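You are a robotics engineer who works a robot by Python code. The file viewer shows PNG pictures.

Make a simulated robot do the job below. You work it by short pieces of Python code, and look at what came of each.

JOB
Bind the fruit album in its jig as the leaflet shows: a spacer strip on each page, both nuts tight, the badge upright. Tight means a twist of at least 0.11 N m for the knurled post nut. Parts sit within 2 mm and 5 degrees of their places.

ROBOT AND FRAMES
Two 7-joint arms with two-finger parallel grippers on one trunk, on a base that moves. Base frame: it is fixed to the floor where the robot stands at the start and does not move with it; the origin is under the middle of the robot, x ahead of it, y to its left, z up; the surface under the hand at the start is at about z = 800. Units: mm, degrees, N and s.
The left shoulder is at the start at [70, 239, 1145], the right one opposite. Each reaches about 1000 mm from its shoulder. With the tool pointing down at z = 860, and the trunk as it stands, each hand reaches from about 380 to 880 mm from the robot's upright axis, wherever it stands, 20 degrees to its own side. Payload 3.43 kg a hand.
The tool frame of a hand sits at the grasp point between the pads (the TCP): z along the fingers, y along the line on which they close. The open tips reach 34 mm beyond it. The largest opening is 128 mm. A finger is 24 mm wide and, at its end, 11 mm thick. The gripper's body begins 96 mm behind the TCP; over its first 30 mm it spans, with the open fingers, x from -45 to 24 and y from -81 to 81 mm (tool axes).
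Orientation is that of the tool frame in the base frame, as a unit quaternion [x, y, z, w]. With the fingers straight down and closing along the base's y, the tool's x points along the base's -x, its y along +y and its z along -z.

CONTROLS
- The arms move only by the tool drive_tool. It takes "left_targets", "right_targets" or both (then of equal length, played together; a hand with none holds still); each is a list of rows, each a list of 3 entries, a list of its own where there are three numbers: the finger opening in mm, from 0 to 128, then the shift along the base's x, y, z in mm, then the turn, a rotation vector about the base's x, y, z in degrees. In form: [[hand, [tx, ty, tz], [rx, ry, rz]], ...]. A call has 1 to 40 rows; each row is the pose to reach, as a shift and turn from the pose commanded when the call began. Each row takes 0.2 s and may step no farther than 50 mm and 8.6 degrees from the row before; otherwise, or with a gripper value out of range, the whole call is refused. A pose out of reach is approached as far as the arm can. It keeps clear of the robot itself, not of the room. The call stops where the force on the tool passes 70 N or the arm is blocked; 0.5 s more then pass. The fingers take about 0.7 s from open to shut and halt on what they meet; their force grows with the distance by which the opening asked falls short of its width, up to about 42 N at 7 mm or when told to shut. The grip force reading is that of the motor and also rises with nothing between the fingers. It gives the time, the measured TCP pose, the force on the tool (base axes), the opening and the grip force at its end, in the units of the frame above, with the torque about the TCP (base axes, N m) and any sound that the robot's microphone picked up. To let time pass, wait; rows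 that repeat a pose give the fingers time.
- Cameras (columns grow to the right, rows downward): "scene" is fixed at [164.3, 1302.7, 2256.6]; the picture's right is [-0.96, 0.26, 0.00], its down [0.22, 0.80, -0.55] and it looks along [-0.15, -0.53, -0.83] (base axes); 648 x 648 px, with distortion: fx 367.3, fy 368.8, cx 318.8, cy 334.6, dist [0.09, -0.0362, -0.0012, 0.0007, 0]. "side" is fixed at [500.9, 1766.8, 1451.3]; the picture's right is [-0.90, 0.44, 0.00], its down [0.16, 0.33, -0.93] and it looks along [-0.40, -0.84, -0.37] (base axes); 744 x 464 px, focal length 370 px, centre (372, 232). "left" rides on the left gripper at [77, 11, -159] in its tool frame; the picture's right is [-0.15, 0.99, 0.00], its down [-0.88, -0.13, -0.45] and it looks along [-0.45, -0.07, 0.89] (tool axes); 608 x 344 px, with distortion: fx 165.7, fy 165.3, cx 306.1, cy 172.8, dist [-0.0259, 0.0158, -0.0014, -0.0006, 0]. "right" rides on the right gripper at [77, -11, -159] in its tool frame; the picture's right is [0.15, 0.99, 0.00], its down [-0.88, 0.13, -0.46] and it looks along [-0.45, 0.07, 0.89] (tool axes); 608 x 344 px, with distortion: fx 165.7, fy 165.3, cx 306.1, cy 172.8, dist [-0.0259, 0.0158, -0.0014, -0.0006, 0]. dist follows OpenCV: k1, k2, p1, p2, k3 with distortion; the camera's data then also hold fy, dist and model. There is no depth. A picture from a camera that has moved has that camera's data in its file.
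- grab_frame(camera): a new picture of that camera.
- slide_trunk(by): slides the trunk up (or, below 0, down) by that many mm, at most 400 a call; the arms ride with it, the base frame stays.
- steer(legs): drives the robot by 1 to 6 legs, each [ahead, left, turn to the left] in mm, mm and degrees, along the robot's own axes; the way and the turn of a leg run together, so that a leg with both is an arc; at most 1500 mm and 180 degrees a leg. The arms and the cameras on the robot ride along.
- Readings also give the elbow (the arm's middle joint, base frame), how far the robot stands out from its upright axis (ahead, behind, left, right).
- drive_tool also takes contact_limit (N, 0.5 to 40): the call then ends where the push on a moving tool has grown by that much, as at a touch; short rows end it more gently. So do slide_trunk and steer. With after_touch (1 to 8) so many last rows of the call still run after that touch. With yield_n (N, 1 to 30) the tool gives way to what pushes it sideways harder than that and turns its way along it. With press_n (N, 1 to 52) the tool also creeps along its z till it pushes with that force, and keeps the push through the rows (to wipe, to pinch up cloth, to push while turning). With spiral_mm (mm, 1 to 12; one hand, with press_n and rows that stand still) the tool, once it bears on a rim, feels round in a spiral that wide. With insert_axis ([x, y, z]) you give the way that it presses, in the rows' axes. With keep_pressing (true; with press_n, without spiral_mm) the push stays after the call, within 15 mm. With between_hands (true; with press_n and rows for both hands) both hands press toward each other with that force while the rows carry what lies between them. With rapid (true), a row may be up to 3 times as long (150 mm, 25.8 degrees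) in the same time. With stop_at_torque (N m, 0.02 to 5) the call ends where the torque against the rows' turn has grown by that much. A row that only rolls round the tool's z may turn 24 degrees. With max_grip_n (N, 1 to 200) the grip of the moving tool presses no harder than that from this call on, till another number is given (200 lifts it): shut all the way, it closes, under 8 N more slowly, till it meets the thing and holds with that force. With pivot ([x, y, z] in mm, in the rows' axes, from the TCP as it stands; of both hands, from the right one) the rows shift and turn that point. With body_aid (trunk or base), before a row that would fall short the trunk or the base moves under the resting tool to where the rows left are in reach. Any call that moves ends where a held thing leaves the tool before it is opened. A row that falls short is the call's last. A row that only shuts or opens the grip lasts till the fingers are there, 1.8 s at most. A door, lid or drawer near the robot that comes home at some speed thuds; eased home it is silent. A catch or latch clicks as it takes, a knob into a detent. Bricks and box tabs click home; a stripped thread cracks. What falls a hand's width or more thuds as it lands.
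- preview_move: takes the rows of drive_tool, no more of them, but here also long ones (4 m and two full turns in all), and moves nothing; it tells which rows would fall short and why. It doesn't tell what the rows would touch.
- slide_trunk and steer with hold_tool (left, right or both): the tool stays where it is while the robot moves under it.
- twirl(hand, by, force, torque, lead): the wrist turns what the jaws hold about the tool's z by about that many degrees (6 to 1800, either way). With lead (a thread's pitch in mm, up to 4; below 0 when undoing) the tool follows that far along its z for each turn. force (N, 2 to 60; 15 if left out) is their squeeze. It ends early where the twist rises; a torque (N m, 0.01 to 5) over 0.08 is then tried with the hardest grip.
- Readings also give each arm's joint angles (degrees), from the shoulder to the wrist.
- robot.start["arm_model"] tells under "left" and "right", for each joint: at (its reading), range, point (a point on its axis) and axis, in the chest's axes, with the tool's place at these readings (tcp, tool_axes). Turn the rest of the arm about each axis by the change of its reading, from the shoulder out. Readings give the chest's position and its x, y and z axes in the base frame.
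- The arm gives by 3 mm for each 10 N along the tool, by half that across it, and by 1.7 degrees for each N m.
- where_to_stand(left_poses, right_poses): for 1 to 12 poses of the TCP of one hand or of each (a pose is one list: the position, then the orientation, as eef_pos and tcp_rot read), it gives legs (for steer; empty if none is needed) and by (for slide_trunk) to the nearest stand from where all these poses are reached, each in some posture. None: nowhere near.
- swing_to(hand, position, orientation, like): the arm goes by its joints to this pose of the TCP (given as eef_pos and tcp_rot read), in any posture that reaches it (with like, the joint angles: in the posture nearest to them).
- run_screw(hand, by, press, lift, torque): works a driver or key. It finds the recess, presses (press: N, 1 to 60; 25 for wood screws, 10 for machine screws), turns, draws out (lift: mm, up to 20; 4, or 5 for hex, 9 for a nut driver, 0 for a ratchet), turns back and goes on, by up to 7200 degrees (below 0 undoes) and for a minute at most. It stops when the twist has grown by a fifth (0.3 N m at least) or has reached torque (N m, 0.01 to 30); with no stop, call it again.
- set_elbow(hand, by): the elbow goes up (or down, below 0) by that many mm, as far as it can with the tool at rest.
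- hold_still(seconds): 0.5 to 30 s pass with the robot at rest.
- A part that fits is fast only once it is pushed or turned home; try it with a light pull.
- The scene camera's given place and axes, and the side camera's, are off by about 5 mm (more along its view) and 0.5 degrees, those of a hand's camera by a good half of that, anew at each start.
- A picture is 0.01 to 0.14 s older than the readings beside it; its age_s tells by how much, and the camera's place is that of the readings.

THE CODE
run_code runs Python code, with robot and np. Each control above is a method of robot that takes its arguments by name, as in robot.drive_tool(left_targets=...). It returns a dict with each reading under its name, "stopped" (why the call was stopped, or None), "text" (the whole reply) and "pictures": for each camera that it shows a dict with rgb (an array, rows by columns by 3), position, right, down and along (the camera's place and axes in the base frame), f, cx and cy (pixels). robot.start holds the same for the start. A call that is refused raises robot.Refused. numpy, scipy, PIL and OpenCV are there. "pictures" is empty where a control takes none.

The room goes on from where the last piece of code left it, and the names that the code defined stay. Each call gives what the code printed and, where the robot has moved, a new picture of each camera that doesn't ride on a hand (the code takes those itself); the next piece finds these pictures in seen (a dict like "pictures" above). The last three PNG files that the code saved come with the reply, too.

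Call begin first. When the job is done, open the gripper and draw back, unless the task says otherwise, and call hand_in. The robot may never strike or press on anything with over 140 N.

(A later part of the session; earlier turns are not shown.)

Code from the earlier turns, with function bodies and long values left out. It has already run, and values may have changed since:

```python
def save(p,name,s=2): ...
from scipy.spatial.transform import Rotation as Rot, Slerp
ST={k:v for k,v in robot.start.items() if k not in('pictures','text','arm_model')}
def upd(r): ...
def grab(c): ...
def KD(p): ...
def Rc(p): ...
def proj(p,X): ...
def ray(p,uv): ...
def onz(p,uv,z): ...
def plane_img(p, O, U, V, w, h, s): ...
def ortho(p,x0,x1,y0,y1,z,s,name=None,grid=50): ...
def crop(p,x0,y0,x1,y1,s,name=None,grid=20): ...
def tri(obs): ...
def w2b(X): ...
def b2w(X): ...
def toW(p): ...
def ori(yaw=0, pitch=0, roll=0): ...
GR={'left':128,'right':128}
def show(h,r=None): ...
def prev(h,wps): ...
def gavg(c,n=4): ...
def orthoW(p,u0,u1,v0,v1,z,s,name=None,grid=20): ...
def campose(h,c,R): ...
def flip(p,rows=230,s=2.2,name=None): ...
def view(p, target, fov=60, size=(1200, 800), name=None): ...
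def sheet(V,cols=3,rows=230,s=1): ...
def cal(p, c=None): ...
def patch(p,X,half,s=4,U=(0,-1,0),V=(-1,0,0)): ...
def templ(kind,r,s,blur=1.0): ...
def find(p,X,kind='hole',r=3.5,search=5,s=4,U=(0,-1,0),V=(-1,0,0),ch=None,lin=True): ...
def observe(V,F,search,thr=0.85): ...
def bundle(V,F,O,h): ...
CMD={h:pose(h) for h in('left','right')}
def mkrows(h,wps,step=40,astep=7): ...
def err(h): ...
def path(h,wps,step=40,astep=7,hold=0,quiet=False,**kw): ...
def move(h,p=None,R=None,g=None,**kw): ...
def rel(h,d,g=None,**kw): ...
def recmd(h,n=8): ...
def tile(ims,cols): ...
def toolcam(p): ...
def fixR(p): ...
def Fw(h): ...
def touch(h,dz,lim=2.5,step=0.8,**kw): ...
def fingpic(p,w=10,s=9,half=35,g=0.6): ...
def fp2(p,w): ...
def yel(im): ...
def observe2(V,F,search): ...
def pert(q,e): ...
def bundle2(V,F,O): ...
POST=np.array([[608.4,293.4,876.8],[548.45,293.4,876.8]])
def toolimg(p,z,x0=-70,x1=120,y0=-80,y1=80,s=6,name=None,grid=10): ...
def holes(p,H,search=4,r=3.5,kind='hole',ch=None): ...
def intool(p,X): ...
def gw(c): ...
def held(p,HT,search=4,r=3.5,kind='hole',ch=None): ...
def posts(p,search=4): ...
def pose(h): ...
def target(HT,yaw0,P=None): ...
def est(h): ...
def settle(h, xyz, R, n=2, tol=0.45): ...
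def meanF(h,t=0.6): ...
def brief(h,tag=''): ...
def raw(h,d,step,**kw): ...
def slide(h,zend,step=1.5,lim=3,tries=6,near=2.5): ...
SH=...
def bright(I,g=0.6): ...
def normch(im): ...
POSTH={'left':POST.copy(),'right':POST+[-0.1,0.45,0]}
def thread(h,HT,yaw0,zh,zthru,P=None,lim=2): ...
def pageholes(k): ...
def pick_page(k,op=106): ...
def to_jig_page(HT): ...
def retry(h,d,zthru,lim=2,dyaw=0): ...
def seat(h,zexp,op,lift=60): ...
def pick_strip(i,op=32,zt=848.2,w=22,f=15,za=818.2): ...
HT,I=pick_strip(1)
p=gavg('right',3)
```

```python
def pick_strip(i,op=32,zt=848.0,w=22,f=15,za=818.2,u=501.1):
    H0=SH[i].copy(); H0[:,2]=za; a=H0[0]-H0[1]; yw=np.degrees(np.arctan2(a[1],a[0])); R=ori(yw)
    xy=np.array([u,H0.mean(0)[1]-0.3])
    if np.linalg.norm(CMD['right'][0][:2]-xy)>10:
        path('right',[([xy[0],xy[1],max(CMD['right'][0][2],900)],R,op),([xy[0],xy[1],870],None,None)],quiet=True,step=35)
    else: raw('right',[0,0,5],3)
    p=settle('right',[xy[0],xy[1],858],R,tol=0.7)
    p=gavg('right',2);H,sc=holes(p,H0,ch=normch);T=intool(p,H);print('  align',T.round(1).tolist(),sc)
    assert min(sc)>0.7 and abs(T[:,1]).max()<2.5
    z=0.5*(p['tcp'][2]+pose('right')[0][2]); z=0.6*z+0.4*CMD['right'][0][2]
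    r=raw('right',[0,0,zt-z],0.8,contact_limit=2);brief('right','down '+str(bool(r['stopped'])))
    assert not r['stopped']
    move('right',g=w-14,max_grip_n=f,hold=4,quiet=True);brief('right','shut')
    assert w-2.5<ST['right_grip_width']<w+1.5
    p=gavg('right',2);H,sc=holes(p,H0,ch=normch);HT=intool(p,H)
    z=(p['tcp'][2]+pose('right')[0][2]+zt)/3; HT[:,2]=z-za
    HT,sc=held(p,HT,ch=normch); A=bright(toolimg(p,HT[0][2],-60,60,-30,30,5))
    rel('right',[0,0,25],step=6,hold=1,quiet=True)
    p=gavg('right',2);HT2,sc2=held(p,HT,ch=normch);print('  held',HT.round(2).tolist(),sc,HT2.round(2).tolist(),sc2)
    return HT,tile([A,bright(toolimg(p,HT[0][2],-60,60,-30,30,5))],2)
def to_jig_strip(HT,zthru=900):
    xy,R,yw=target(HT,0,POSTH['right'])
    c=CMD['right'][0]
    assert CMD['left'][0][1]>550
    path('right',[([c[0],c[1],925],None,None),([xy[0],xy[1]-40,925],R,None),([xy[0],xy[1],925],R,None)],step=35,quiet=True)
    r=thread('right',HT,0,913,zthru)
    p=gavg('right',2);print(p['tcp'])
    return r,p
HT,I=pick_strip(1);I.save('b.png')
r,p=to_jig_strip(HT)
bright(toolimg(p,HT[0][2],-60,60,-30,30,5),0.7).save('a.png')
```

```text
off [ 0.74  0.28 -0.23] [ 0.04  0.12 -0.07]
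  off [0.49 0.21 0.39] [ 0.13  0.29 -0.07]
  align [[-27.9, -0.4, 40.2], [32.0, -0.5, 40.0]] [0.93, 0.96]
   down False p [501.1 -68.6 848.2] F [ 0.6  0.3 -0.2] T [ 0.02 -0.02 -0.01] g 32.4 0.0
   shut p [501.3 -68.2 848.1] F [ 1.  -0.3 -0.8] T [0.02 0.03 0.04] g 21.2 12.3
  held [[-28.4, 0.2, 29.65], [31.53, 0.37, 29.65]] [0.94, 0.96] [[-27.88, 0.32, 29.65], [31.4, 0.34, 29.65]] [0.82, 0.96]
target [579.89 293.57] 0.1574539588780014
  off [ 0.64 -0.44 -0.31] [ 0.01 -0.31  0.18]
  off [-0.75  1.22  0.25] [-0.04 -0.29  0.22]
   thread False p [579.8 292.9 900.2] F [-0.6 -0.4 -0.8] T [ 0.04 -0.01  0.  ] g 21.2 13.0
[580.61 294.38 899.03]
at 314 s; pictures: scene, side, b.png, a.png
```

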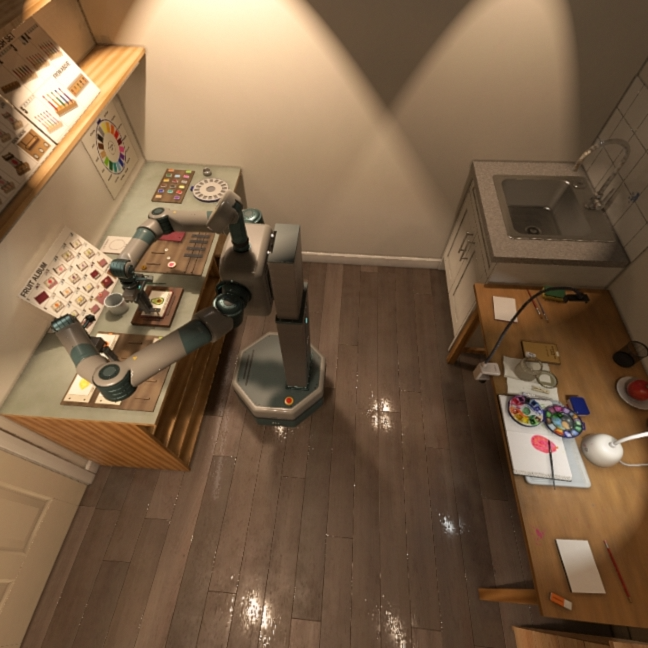

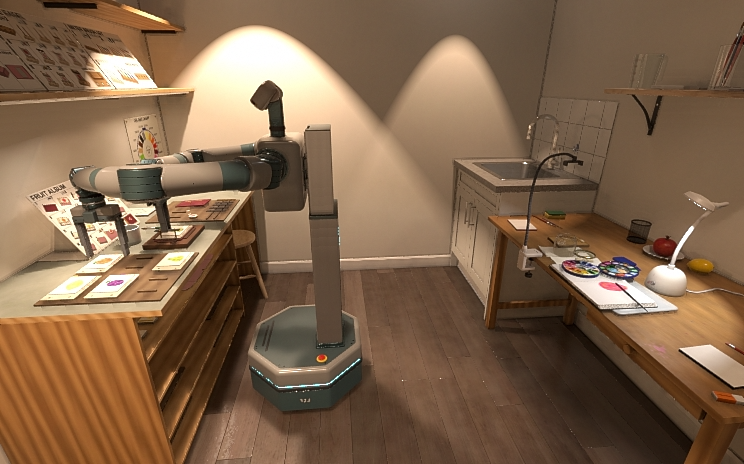

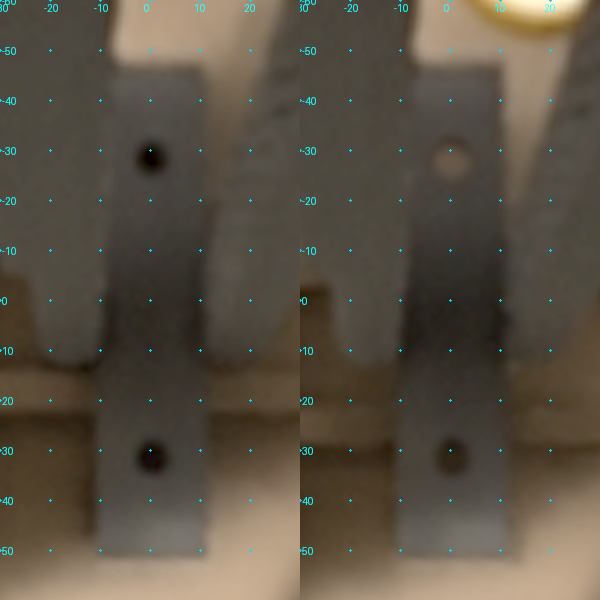

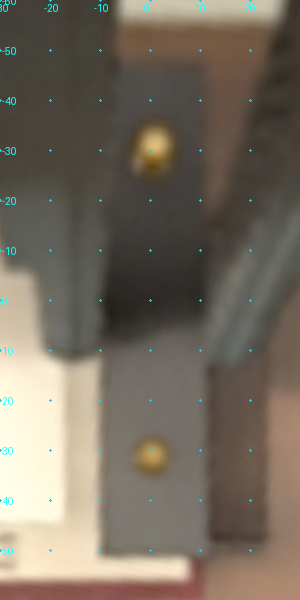

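```python
POSTH['left']=POST+[0.0,-1.4,0]
p=seat('right',874,32)
move('right',[610,235,928],hold=1,quiet=True);p=gavg('right',2);A=orthoW(cal(p),510,650,130,330,840,3)
move('right',[501,-119,925],quiet=True)
HT,HT2,p=pick_page('or');HT=(HT+HT2)/2
B=toolimg(p,HT[0][2],-60,115,-80,80,3)
r,p=to_jig_page(HT); print(p['tcp'])
A.save('a.png');B.save('b.png');toolimg(p,HT[0][2],-70,30,-70,70,5,'c.png')
```

```text
slid True p [580.1 292.6 878. ] F [-0.2 -0.4 -0.2] T [ 0.03 -0.01 -0.01] g 21.2 12.5
   seat True[580.3 292.9 871.9] p [579.9 293.1 871.6] F [-0.4 -0.4  0.3] T [-0.02 -0.02  0.05] g 21.2 12.6
  align [[-33.8, -31.6, 39.8], [-33.9, 28.4, 39.9]] [0.98, 0.98] 0.08
  align [[-35.8, -30.7, 40.4], [-35.7, 29.5, 40.4]] [0.98, 0.97] -0.07
   down False p [748.6 512.8 845.9] F [ 0.3 -0.1 -0.6] T [-0.01 -0.05 -0.03] g 105.3 0.0
   shut p [748.7 513.1 845.6] F [0.6 1.  0. ] T [-0.02 -0.02  0.  ] g 99.4 15.5
  held [[-36.25, -30.61, 28.4], [-36.43, 29.83, 28.4]] [0.98, 0.97] [[-36.48, -30.67, 28.4], [-36.56, 29.95, 28.4]] [0.98, 0.96]
target [578.13 255.57] 90.12064201168225
  off [-0.87  0.07 -0.51] [0.19 0.07 0.07]
  off [-0.03  0.82 -0.34] [0.18 0.19 0.12]
   thread True p [577.5 256.2 904.8] F [ 0.  -1.8 -1. ] T [-0.01 -0.03  0.02] g 99.4 16.0
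[577.17 256.78 905.79]
at 346 s; pictures: scene, side, a.png, b.png, c.png
```

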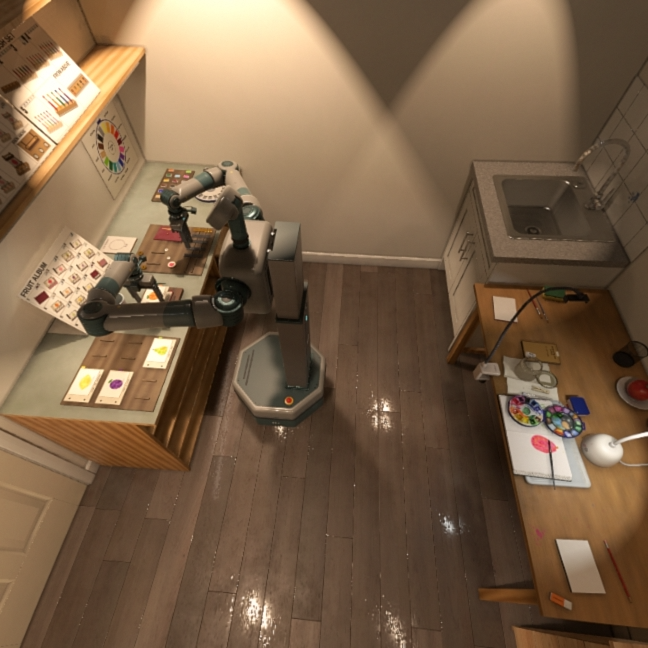

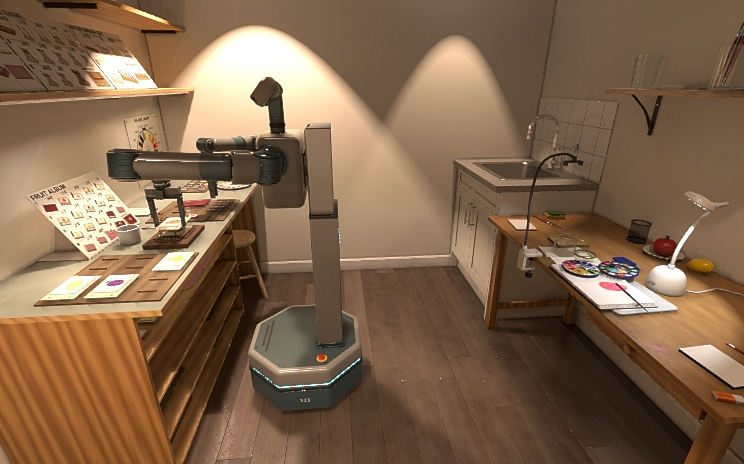

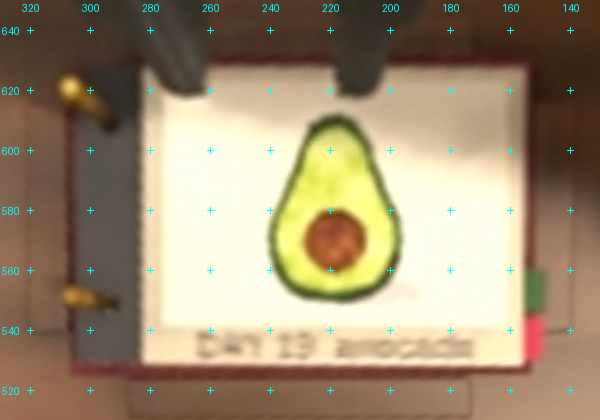

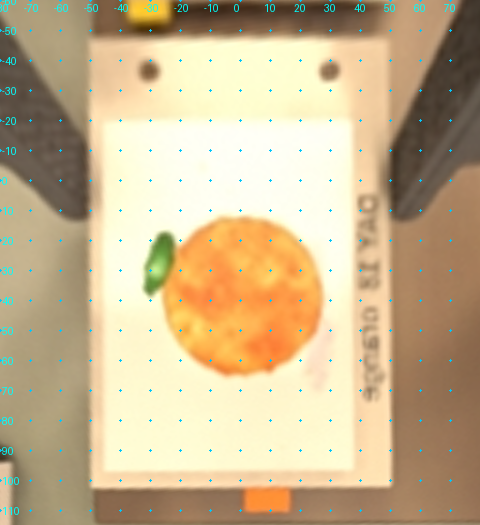

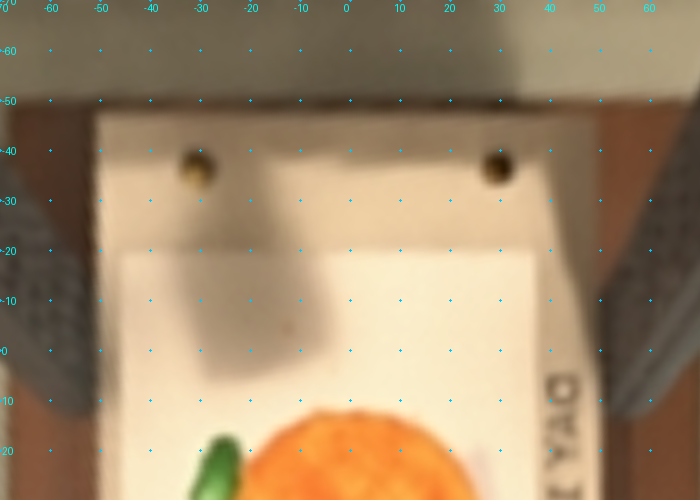

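```python
r=retry('left',[0.4,-1.1],899)
p=gavg('left',2);print(p['tcp']);toolimg(p,HT[0][2],-70,30,-70,70,4,'c.png')
if not r['stopped']:
    p=seat('left',869,112)
    orthoW(cal(p),510,650,130,330,841,3,'a.png')
    path('left',[([578,330,935],None,None),([615,650,935],ori(90),106)],quiet=True)
    HT,I=pick_strip(2)
    r,p=to_jig_strip(HT)
    tile([np.array(I)[:,:300],np.array(I)[:,300:],bright(toolimg(p,HT[0][2],-60,60,-30,30,5),0.7)],3).save('b.png')
```

```text
retry False p [578.1 255.9 900.6] F [ 0.  -0.4 -0.3] T [ 0.   -0.01  0.  ] g 99.4 16.3
[578.3  255.22 899.97]
   slid True p [578.  254.8 874.5] F [ 0.  -0.1  0.7] T [0.   0.02 0.02] g 99.4 16.1
   seat True[578.7 255.3 870. ] p [578.3 256.4 870.1] F [-0.4  0.   0.1] T [-0.01  0.03 -0.02] g 99.4 15.6
  off [-0.25 -2.36  0.94] [-0.14  0.41 -0.2 ]
  off [ 0.6  -0.32  0.78] [-0.16 -0.09 -0.27]
  align [[-31.6, -0.5, 39.4], [28.4, -0.6, 39.5]] [0.91, 0.93]
   down False p [ 500.2 -120.2  847.9] F [-0.3  0.5  0.3] T [ 0.05 -0.04  0.01] g 32.4 0.0
   shut p [ 500.5 -120.3  848.1] F [ 0.8 -0.7  0. ] T [ 0.03  0.04 -0.01] g 21.4 12.2
  held [[-32.14, 0.2, 30.26], [27.78, 0.38, 30.26]] [0.92, 0.93] [[-31.53, 0.37, 30.26], [28.24, 0.32, 30.26]] [0.84, 0.82]
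target [576.15 293.56] 0.16914080722895516
  off [ 0.63  0.6  -0.67] [ 0.24  0.02 -0.11]
  off [ 0.47  0.48 -0.71] [ 0.23  0.01 -0.11]
   thread False p [574.2 294.6 900.3] F [-0.2  0.6 -0.1] T [0.01 0.   0.  ] g 21.4 12.0
[574.85 293.71 899.99]
at 381 s; pictures: scene, side, c.png, a.png, b.png
```

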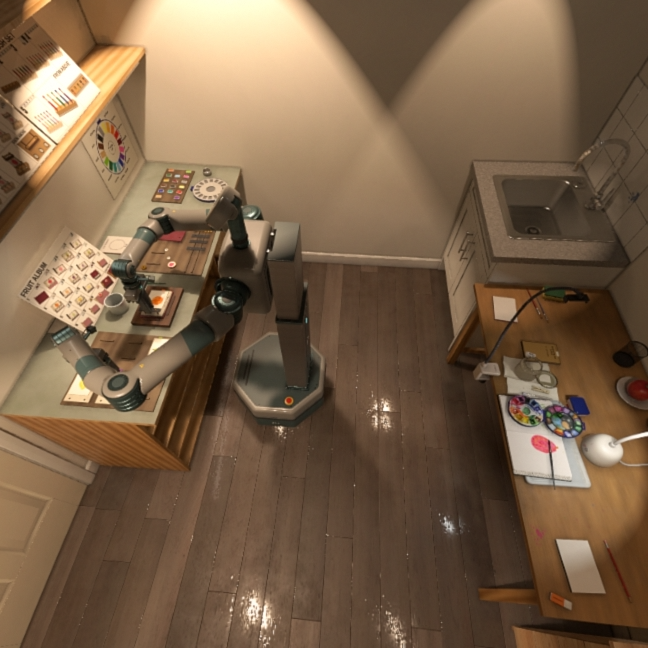

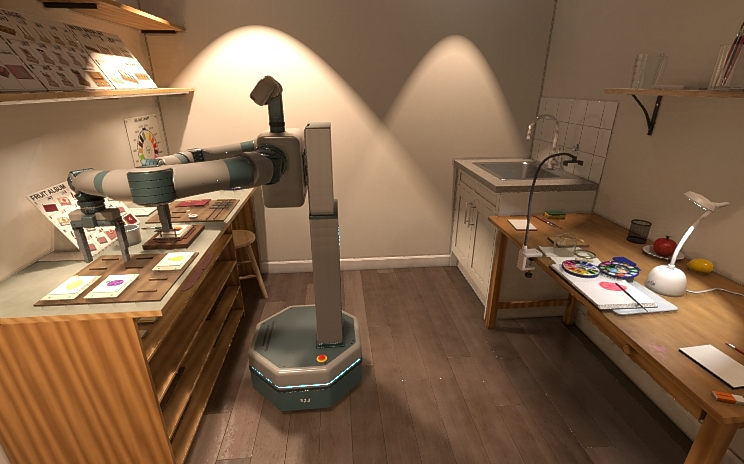

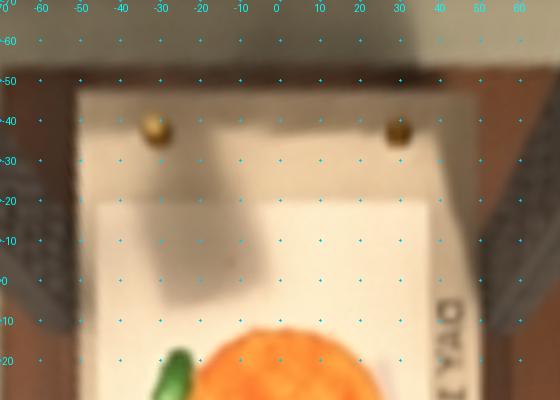

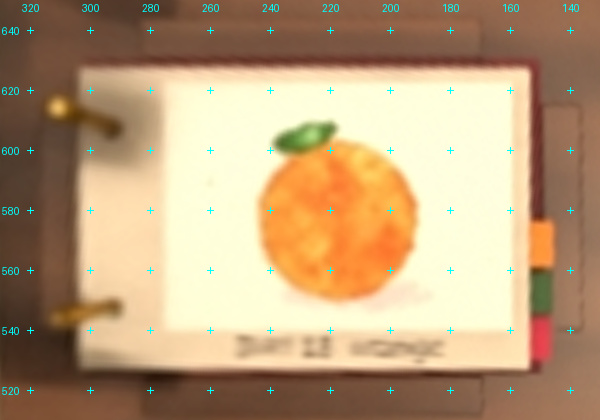

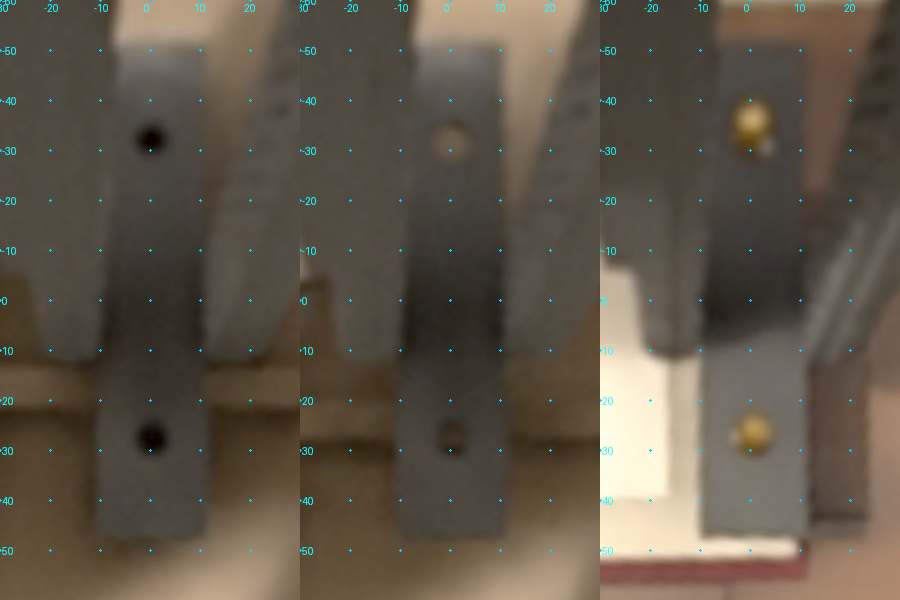

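```python
POSTH['left']=POST+[0.1,-1.7,0]
def page_cycle(k,nexti):
    HT,HT2,p=pick_page(k);HT=(HT+HT2)/2
    B=toolimg(p,HT[0][2],-60,115,-80,80,3)
    r,p=to_jig_page(HT); print(p['tcp'])
    B.save('b.png');toolimg(p,HT[0][2],-70,30,-70,70,5,'c.png')
    return r,HT
def strip_done(zexp,vnext):
    p=seat('right',zexp,32)
    move('right',[610,235,928],hold=1,quiet=True);p=gavg('right',2);orthoW(cal(p),510,650,130,330,zexp-34,3,'a.png')
    move('right',[501,vnext,925],quiet=True)
strip_done(876.5,-170)
r,HT=page_cycle('pl',3)
```

```text
slid True p [574.3 293.5 881.1] F [-0.9 -0.  -0.3] T [0.   0.   0.04] g 21.4 12.4
   seat True[575.5 295.4 876.7] p [575.1 293.1 876.5] F [0.7 0.1 0.4] T [ 0.02  0.02 -0.02] g 21.4 12.0
  align [[-36.0, -31.4, 40.6], [-36.3, 28.5, 40.4]] [0.99, 0.99] 0.23
  align [[-36.1, -30.8, 40.7], [-36.4, 29.1, 40.6]] [0.99, 0.99] 0.31
   down False p [615.2 692.5 847.1] F [-0.8  0.7  0.6] T [0.   0.   0.01] g 106.4 0.1
   shut p [615.  692.4 846.6] F [-0.2 -0.2 -0.4] T [ 0.01  0.   -0.02] g 99.1 15.2
  held [[-35.83, -30.21, 29.13], [-36.24, 29.91, 29.13]] [0.99, 0.98] [[-35.95, -30.25, 29.13], [-36.5, 29.94, 29.13]] [1.0, 1.0]
target [578.66 255.57] 90.45746805839258
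  off [-0.71  1.22  0.97] [-0.28 -0.17  0.34]
  off [ 0.38 -0.06 -0.37] [ 0.4  -0.14 -0.19]
   thread False p [578.7 255.4 899.5] F [-0.3 -0.6 -1.3] T [ 0.07  0.01 -0.03] g 99.1 15.1
[578.46 255.2  900.71]
at 413 s; pictures: scene, side, a.png, b.png, c.png
```

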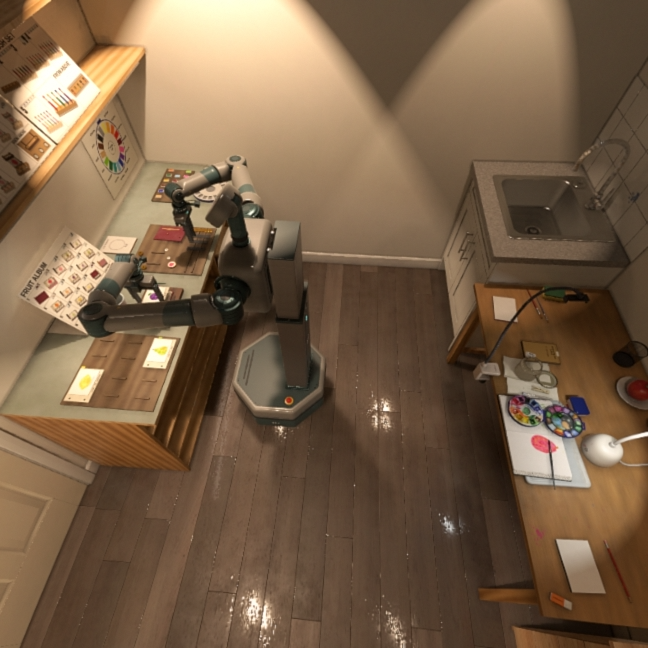

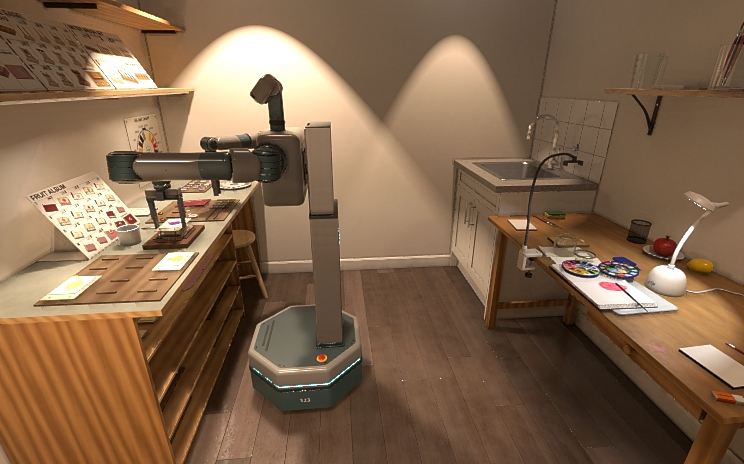

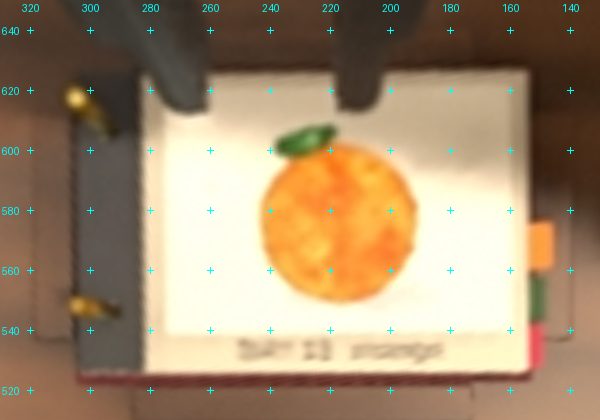

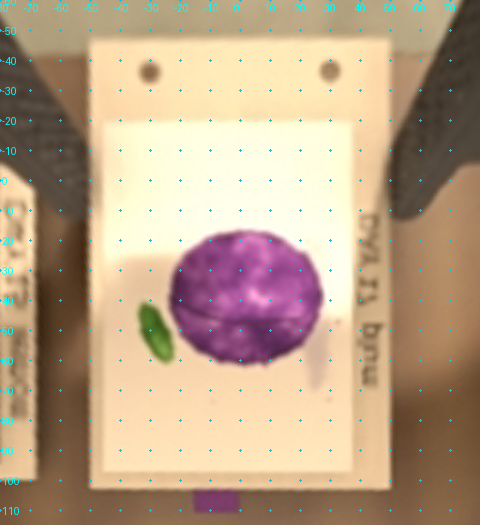

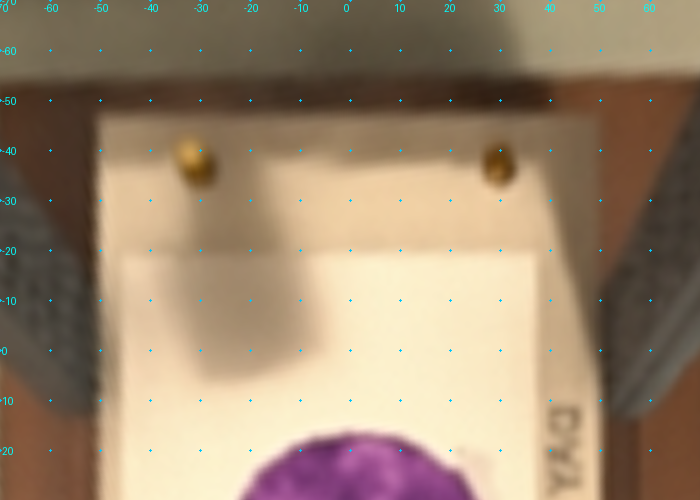

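```python
def page_done(zexp,park):
    p=seat('left',zexp,112)
    orthoW(cal(p),510,650,130,330,zexp-29,3,'a.png')
    path('left',[([578,330,935],None,None),(park,ori(90),106)],quiet=True)
def strip_cycle(i,**kw):
    HT,I=pick_strip(i,**kw)
    r,p=to_jig_strip(HT)
    tile([np.array(I)[:,:300],np.array(I)[:,300:],bright(toolimg(p,HT[0][2],-60,60,-30,30,5),0.7)],3).save('b.png')
    return r,HT
page_done(875,[500,600,935])
r,HT=strip_cycle(3)
print(ST['chest position'])
```

```text
slid True p [580.1 256.4 879.5] F [-0.5  0.2 -0.8] T [ 0.03 -0.01 -0.04] g 99.1 15.1
   seat True[577.7 257.6 875.3] p [578.1 256.2 874.7] F [0.  0.2 0.2] T [-0.02 -0.03  0.02] g 99.1 15.2
  off [-2.44 -0.27 -1.07] [-0.23  0.08  0.5 ]
  off [ 0.39  0.14 -0.72] [-0.3   0.28 -0.02]
  align [[-31.1, -0.3, 39.6], [28.7, -0.2, 39.4]] [0.94, 0.95]
   down False p [ 501.9 -171.1  849.2] F [-0.2 -0.4 -0.6] T [ 0.03 -0.01  0.03] g 32.4 0.1
   shut p [ 502.3 -170.9  849.2] F [ 1.1 -0.   2.4] T [0.03 0.02 0.01] g 21.3 11.9
  held [[-30.72, 0.21, 30.53], [29.15, 0.43, 30.53]] [0.94, 0.94] [[-30.95, 0.1, 30.53], [30.01, 0.32, 30.53]] [0.78, 0.86]
target [577.54 293.53] 0.210033747297203
  off [ 0.22 -1.19  0.77] [ 0.14 -0.36 -0.2 ]
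  off [-0.35 -0.03 -1.37] [0.09 0.25 0.23]
   thread False p [577.8 293.6 900.6] F [-0.6  0.2 -0.6] T [-0.   -0.04  0.01] g 21.3 12.6
[575.9  294.97 900.47]
[117.4, 205.5, 1174.0]
at 446 s; pictures: scene, side, a.png, b.png
```

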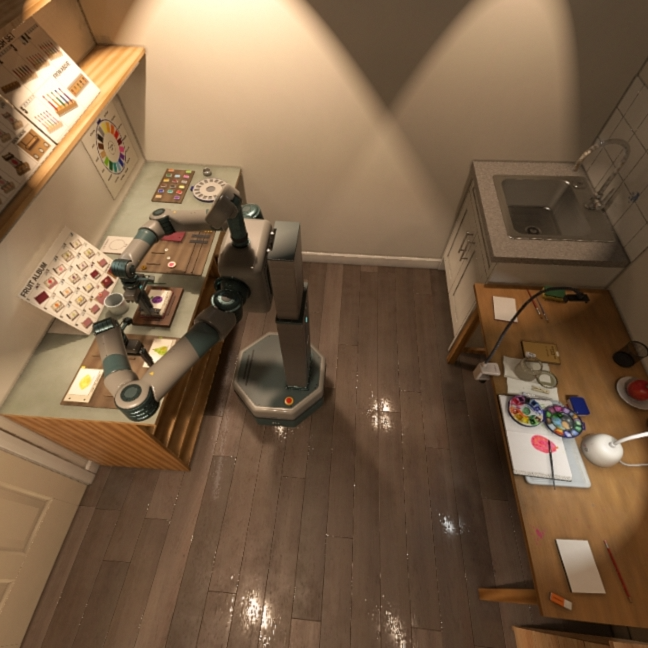

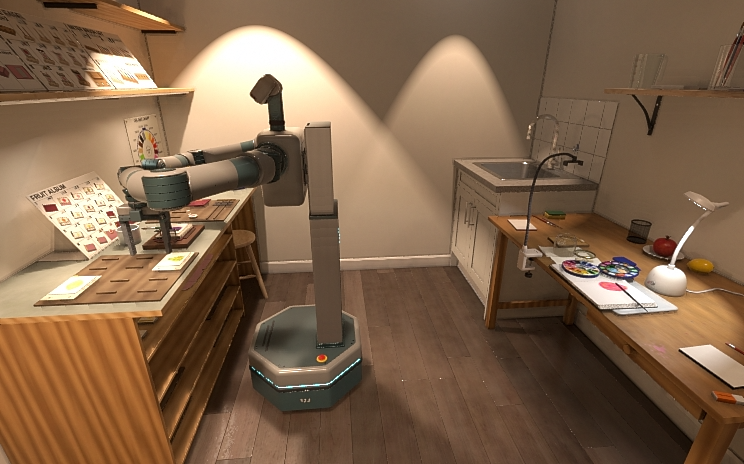

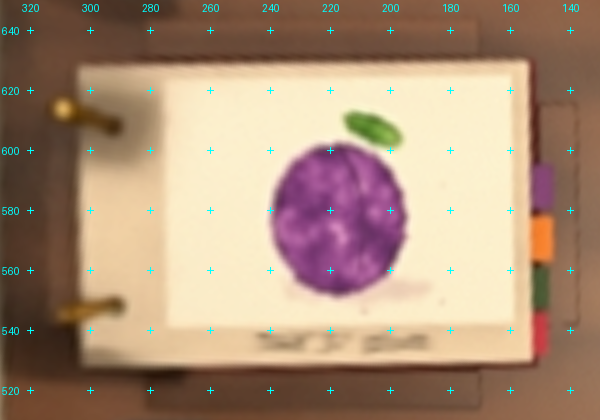

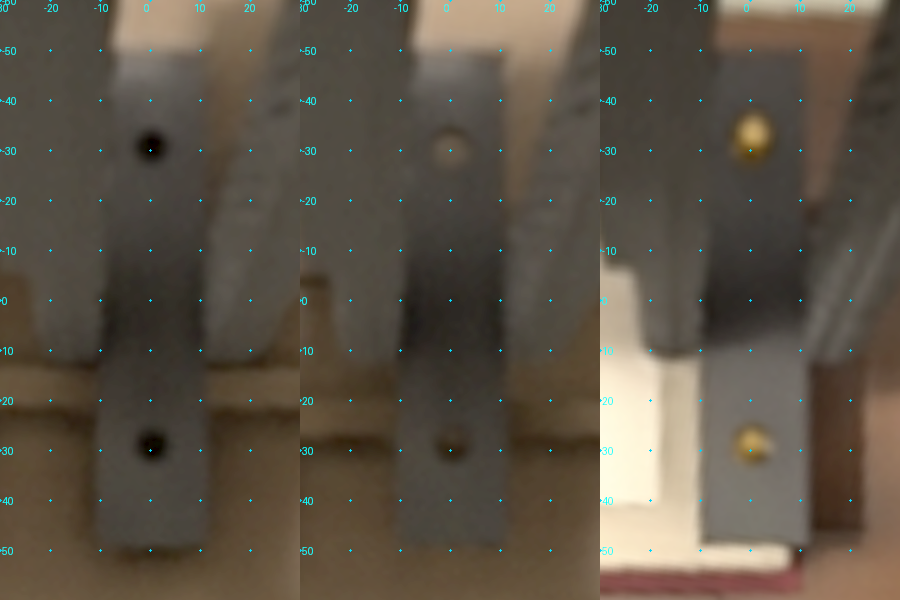

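```python
strip_done(881,-224)
r,HT=page_cycle('pe',4)
```

```text
stop p [577.8 294.  897.2] F [ 0.5 -0.4 -0.1] T [-0.01  0.01 -0.01] g 21.3 11.7
   stop p [577.8 293.8 897.2] F [-0.4 -0.  -0.3] T [ 0.    0.02 -0.03] g 21.3 12.0
   stop p [577.8 293.5 897. ] F [ 0.4  0.3 -0.5] T [ 0.04  0.03 -0.01] g 21.3 12.3
   stop p [577.9 293.4 897. ] F [ 0.8 -0.4 -0.1] T [-0.01  0.03  0.  ] g 21.3 12.3
   stop p [578.7 293.8 897.3] F [-0.4  0.2  1. ] T [-0.01  0.01  0.01] g 21.3 12.4
   stop p [578.7 293.5 897.3] F [-1.1  0.7 -0.8] T [-0.04 -0.01  0.02] g 21.3 11.9
   slid False p [578.7 293.5 897.3] F [-0.5  0.5  0.6] T [ 0.02 -0.   -0.02] g 21.3 13.0
Traceback (most recent call last):
  File "code47", line 2, in <module>
    strip_done(881,-224)
    ~~~~~~~~~~^^^^^^^^^^
  File "code45", line 10, in strip_done
    p=seat('right',zexp,32)
  File "code40", line 4, in seat
    assert ok
           ^^
AssertionError
at 459 s; pictures: scene, side
```

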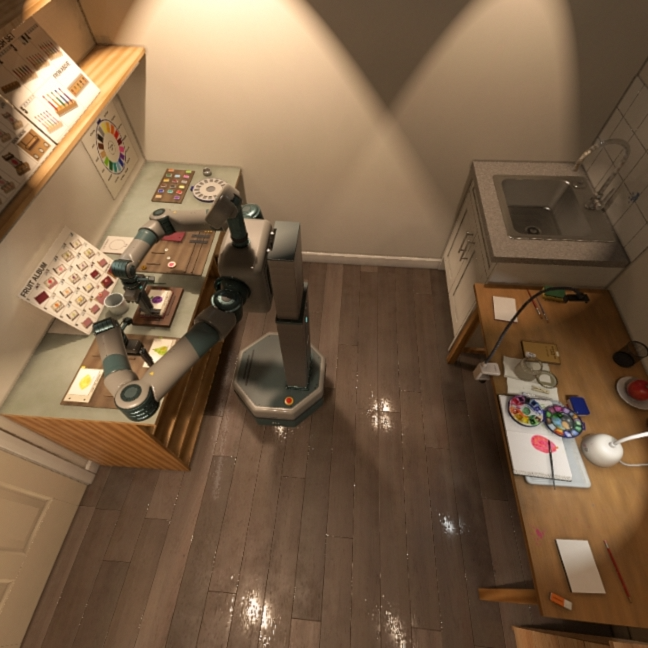

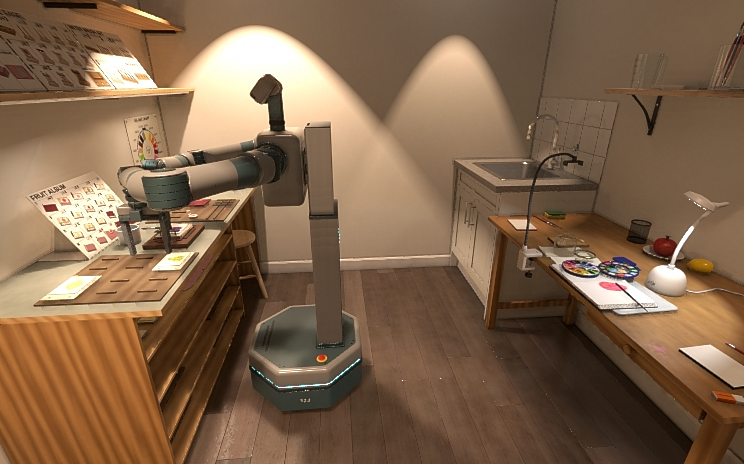

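```python
p=gavg('right',4);print(p['tcp'],CMD['right'][0]);PP,sc=posts(p);print(PP,sc,intool(p,PP),HT)
bright(toolimg(p,HT[0][2],-60,60,-30,30,9),0.7).save('a.png')
```

```text
[578.76 294.11 897.01] [577.52 293.64 897.3 ]
[[608.02 294.58 876.8 ]
 [548.47 293.53 876.8 ]] [0.97, 0.8] [[-29.18   0.5   20.32]
 [ 30.37  -0.66  20.09]] [[-30.72   0.21  30.53]
 [ 29.15   0.43  30.53]]
at 460 s; pictures: a.png
```

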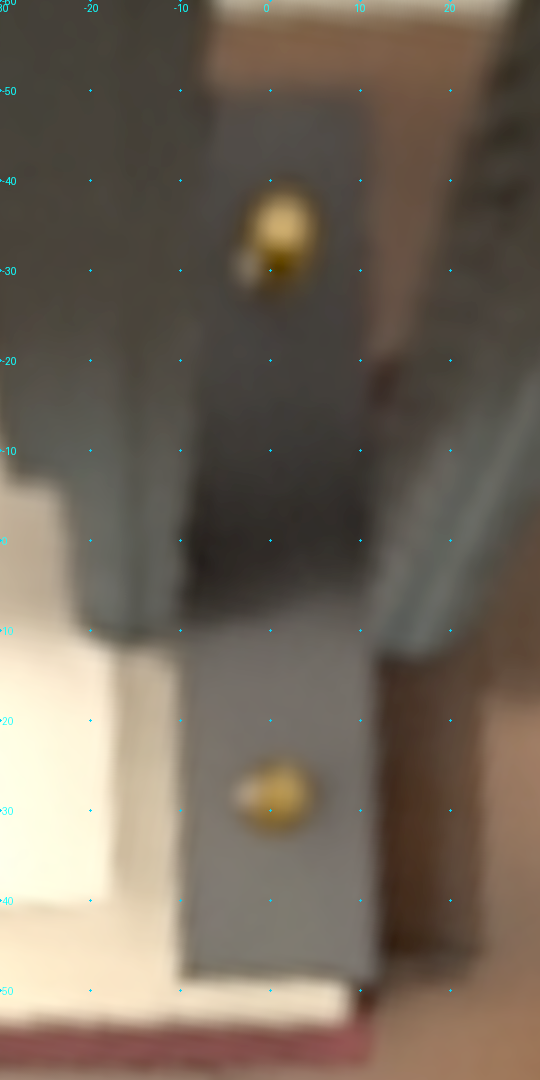

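```python
r=retry('right',[-1.2,0.4],890,lim=3)
if not r['stopped']:
    strip_done(881,-224)
    r,HT=page_cycle('pe',4)
```

```text
retry True p [575.1 294.5 898.8] F [-0.6  0.5  0.3] T [0.01 0.04 0.02] g 21.3 12.7
at 463 s; pictures: scene, side
```

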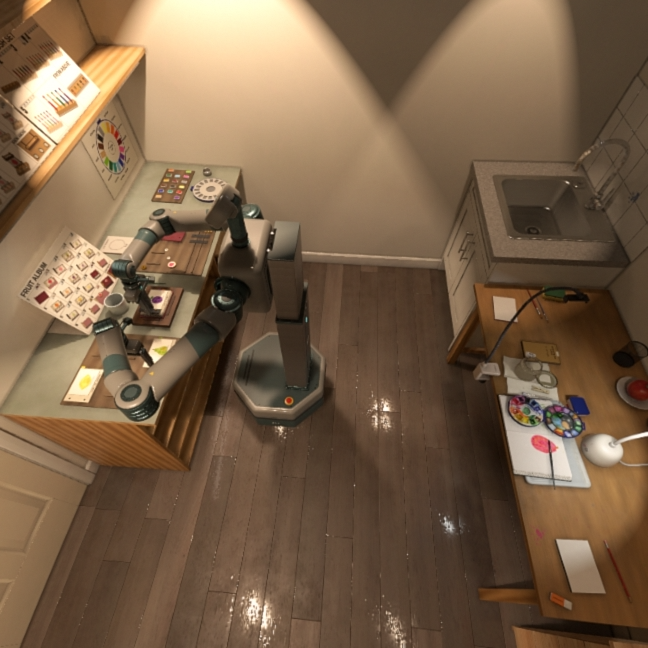

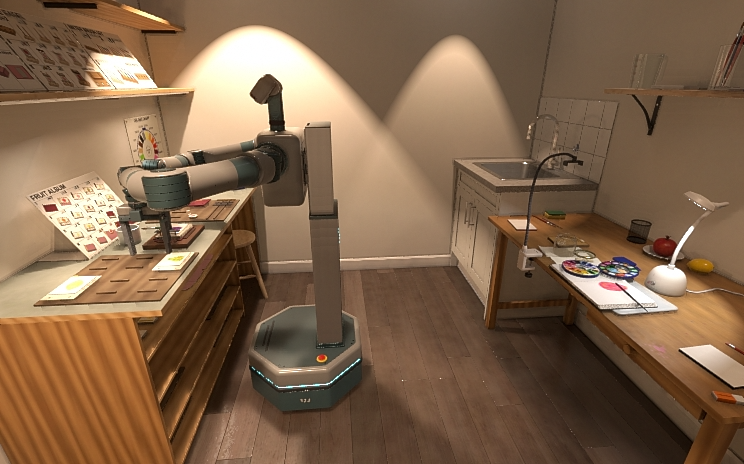

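```python
p=gavg('right',4);print(p['tcp'],CMD['right'][0],np.degrees((p['R']*ori(0).inv()).as_rotvec()));PP,sc=posts(p);print(PP,sc,intool(p,PP),HT)
bright(toolimg(p,HT[0][2],-60,60,-30,30,9),0.7).save('a.png')
```

```text
[576.11 294.83 897.94] [576.32 294.04 898.8 ] [ 0.04 -0.18 -0.01]
[[607.29 294.27 876.8 ]
 [547.68 294.62 876.8 ]] [0.97, 0.8] [[-31.11  -0.57  21.24]
 [ 28.5   -0.23  21.05]] [[-30.72   0.21  30.53]
 [ 29.15   0.43  30.53]]
at 463 s; pictures: a.png
```

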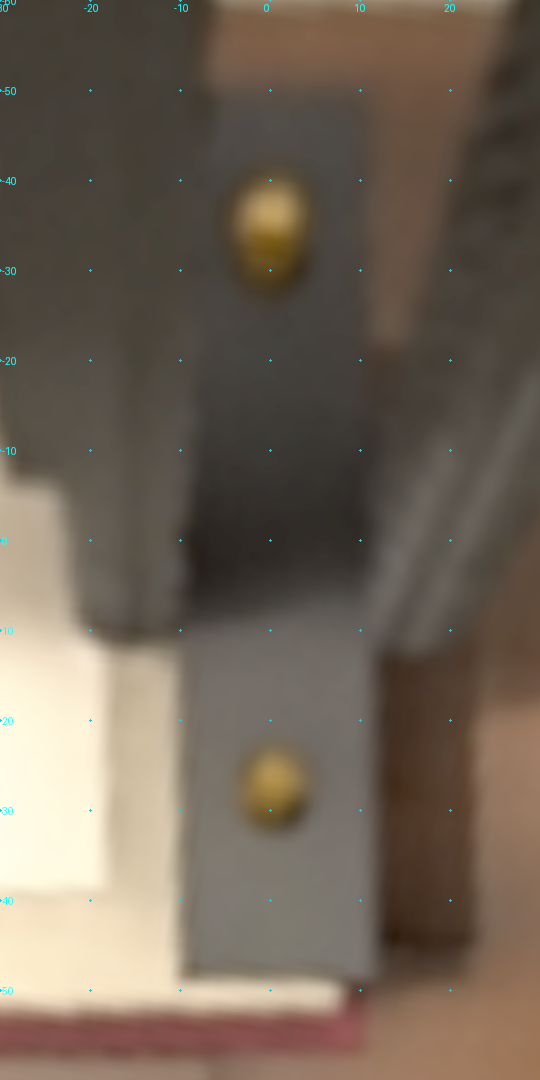

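```python
def wiggle(h,dz,rad=0.6,rate=0.25,lim=5,per=6):
    n=min(38,int(round(dz/rate))); rows=[]
    for i in range(1,n+1):
        a=2*np.pi*i/per; rr=rad if i<n else 0
        rows.append([GR[h],w2b([rr*np.cos(a),rr*np.sin(a),-dz*i/n]).tolist(),[0,0,0]])
    rows.append(rows[-1])
    r=upd(robot.drive_tool(**{h+'_targets':rows},contact_limit=lim))
    if r['stopped']: CMD[h]=(pose(h)[0],CMD[h][1])
    else: CMD[h]=(CMD[h][0]+[0,0,-dz],CMD[h][1])
    brief(h,'wiggle '+str(bool(r['stopped']))); return r
raw('right',[0.5,-0.5,1],2)
r=wiggle('right',6,rad=0.5)
if not r['stopped']:
    strip_done(881,-224)
    r,HT=page_cycle('pe',4)
```

```text
wiggle False p [575.9 293.2 894.5] F [ 0.1  0.1 -0.9] T [-0.01 -0.01  0.01] g 21.3 12.5
   slid True p [577.6 292.7 884. ] F [-0.5  0.1  0. ] T [ 0.03 -0.02 -0.01] g 21.3 12.3
   seat True[576.7 294.5 880.7] p [576.2 293.8 881.2] F [ 0.9 -0.2  0.9] T [-0.    0.01 -0.04] g 21.3 12.5
  align [[-35.2, -29.6, 40.6], [-35.3, 30.4, 40.7]] [0.98, 0.98] 0.05
   down False p [486.2 515.9 845.1] F [-0.5 -0.3 -0.2] T [ 0.   -0.01  0.  ] g 106.3 0.1
   shut p [486.  515.7 845.6] F [ 0.5  0.2 -0.7] T [ 0.01 -0.04  0.02] g 99.5 16.0
  held [[-35.25, -30.39, 27.77], [-35.32, 29.62, 27.77]] [0.99, 0.98] [[-35.37, -30.38, 27.77], [-35.35, 29.6, 27.77]] [1.0, 0.97]
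target [578.15 256.38] 90.0230355442444
  off [ 0.1   2.17 -0.54] [-0.19 -0.07  0.24]
  off [ 0.27 -0.78 -1.06] [-0.29  0.02  0.18]
   thread False p [577.5 256.4 898.9] F [-0.5  0.4  0.5] T [ 0.01 -0.02 -0.05] g 99.5 16.3
[575.87 257.24 899.91]
at 499 s; pictures: scene, side, a.png, b.png, c.png
```

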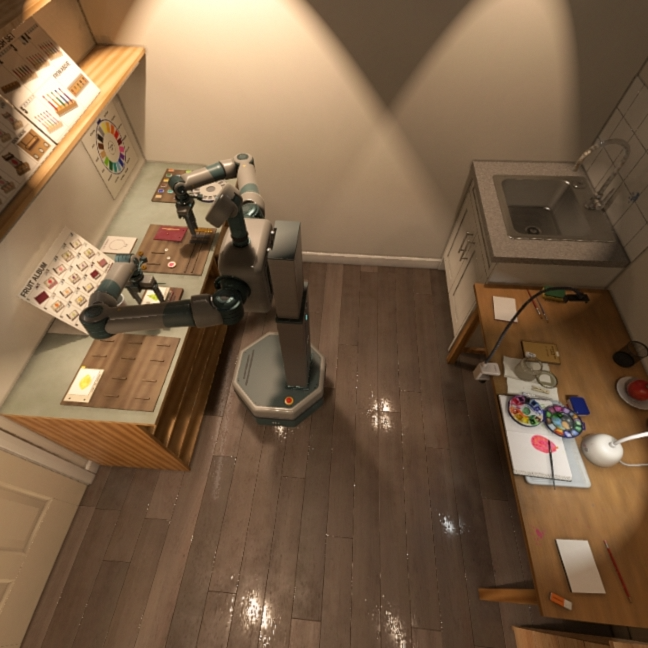

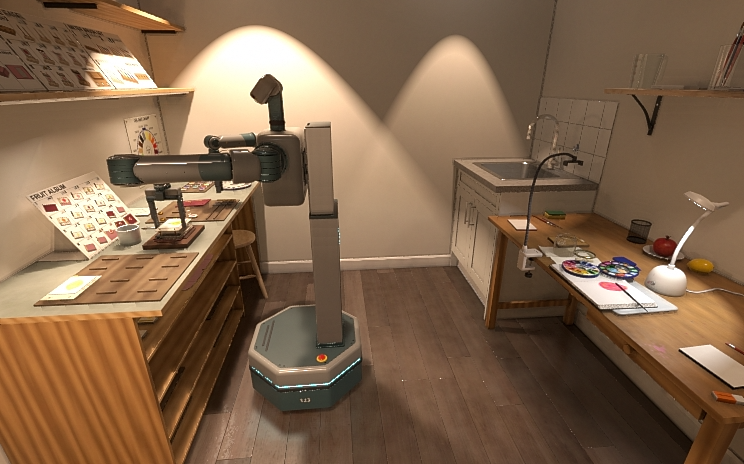

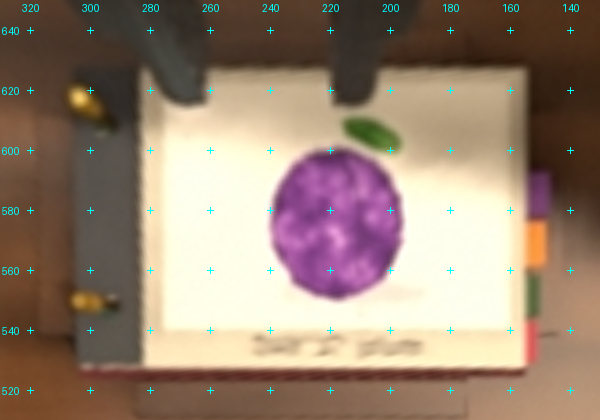

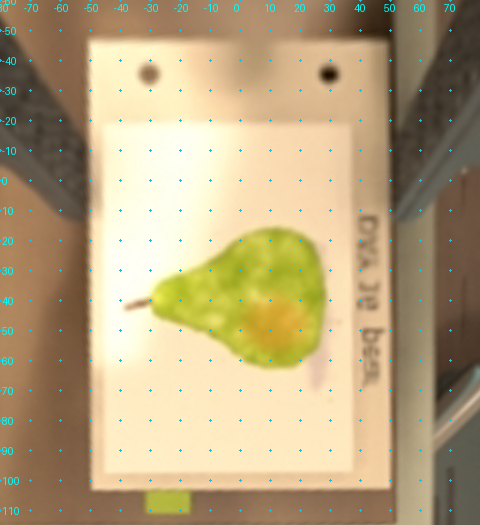

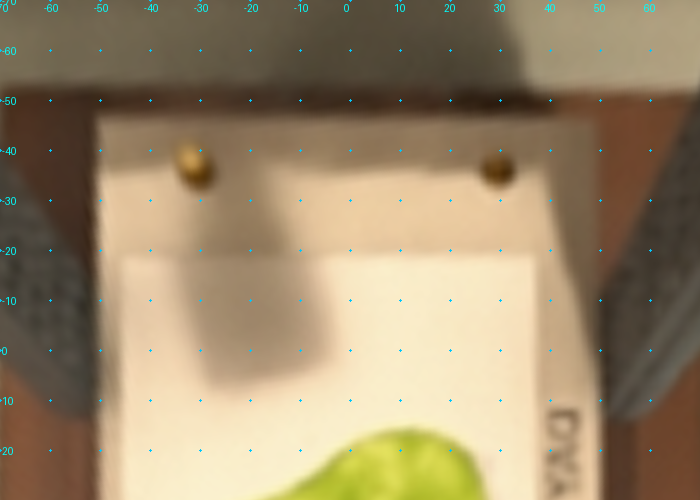

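```python
def slide(h,zend,step=1.5,lim=3,tries=6,near=2.5):
    ns=0
    for i in range(tries):
        dz=zend-CMD[h][0][2]
        if dz>-0.3: return True
        r=raw(h,[0,0,max(dz,-step*38)],step,contact_limit=lim)
        if not r['stopped']: continue
        F=meanF(h); brief(h,'stop')
        if pose(h)[0][2]<zend+near: return True
        ns+=1
        if ns>3: return False
        f=F[:2]; n=np.linalg.norm(f)
        raw(h,(list(f/n*0.5) if n>1.0 else [0,0])+[0.6],1)
        wiggle(h,min(4.5,CMD[h][0][2]-zend),rad=0.5+0.15*ns,lim=4.5)
    return False
POSTH['right']=POST+[-0.7,0.5,0]
page_done(878.5,[700,690,935])
r,HT=strip_cycle(4)
```

```text
stop p [579.  257.  894.6] F [ 0.7 -1.2 -0.3] T [ 0.03 -0.01 -0.01] g 99.5 16.1
   wiggle False p [579.3 254.6 891.1] F [0.9 0.7 0. ] T [0.05 0.02 0.01] g 99.5 15.7
   slid True p [578.4 255.3 882. ] F [-0.4  0.   0.2] T [ 0.03 -0.02 -0.01] g 99.5 16.0
   seat True[578.1 255.4 879. ] p [579.5 255.  879.8] F [ 0.2 -0.2 -0.8] T [ 0.01 -0.02 -0.01] g 99.5 16.1
  off [-0.91  0.5  -0.99] [ 0.09 -0.02 -0.32]
  off [-0.44  0.4   0.17] [ 0.06 -0.05  0.09]
  align [[-30.3, -0.9, 39.4], [29.5, -1.0, 39.3]] [0.93, 0.96]
   down False p [ 501.4 -226.5  848.5] F [-0.2 -0.1  0.5] T [0.02 0.02 0.01] g 32.0 0.0
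   shut p [ 501.2 -225.4  848. ] F [-0.9  0.6 -1.1] T [-0.04  0.01 -0.03] g 21.2 12.2
  held [[-30.03, 0.14, 29.95], [29.89, 0.37, 29.95]] [0.92, 0.94] [[-31.25, 0.2, 29.95], [30.17, 0.31, 29.95]] [0.68, 0.92]
target [577.65 293.65] 0.22843942224204047
  off [ 0.43 -0.37  0.77] [ 0.06 -0.22  0.25]
  off [-0.05 -0.57 -0.66] [ 0.12 -0.36 -0.29]
   thread True p [578.2 294.1 908.1] F [-0.2  0.2  0.5] T [ 0.03  0.03 -0.01] g 21.2 12.7
[577.6  294.29 909.04]
at 535 s; pictures: scene, side, a.png, b.png
```

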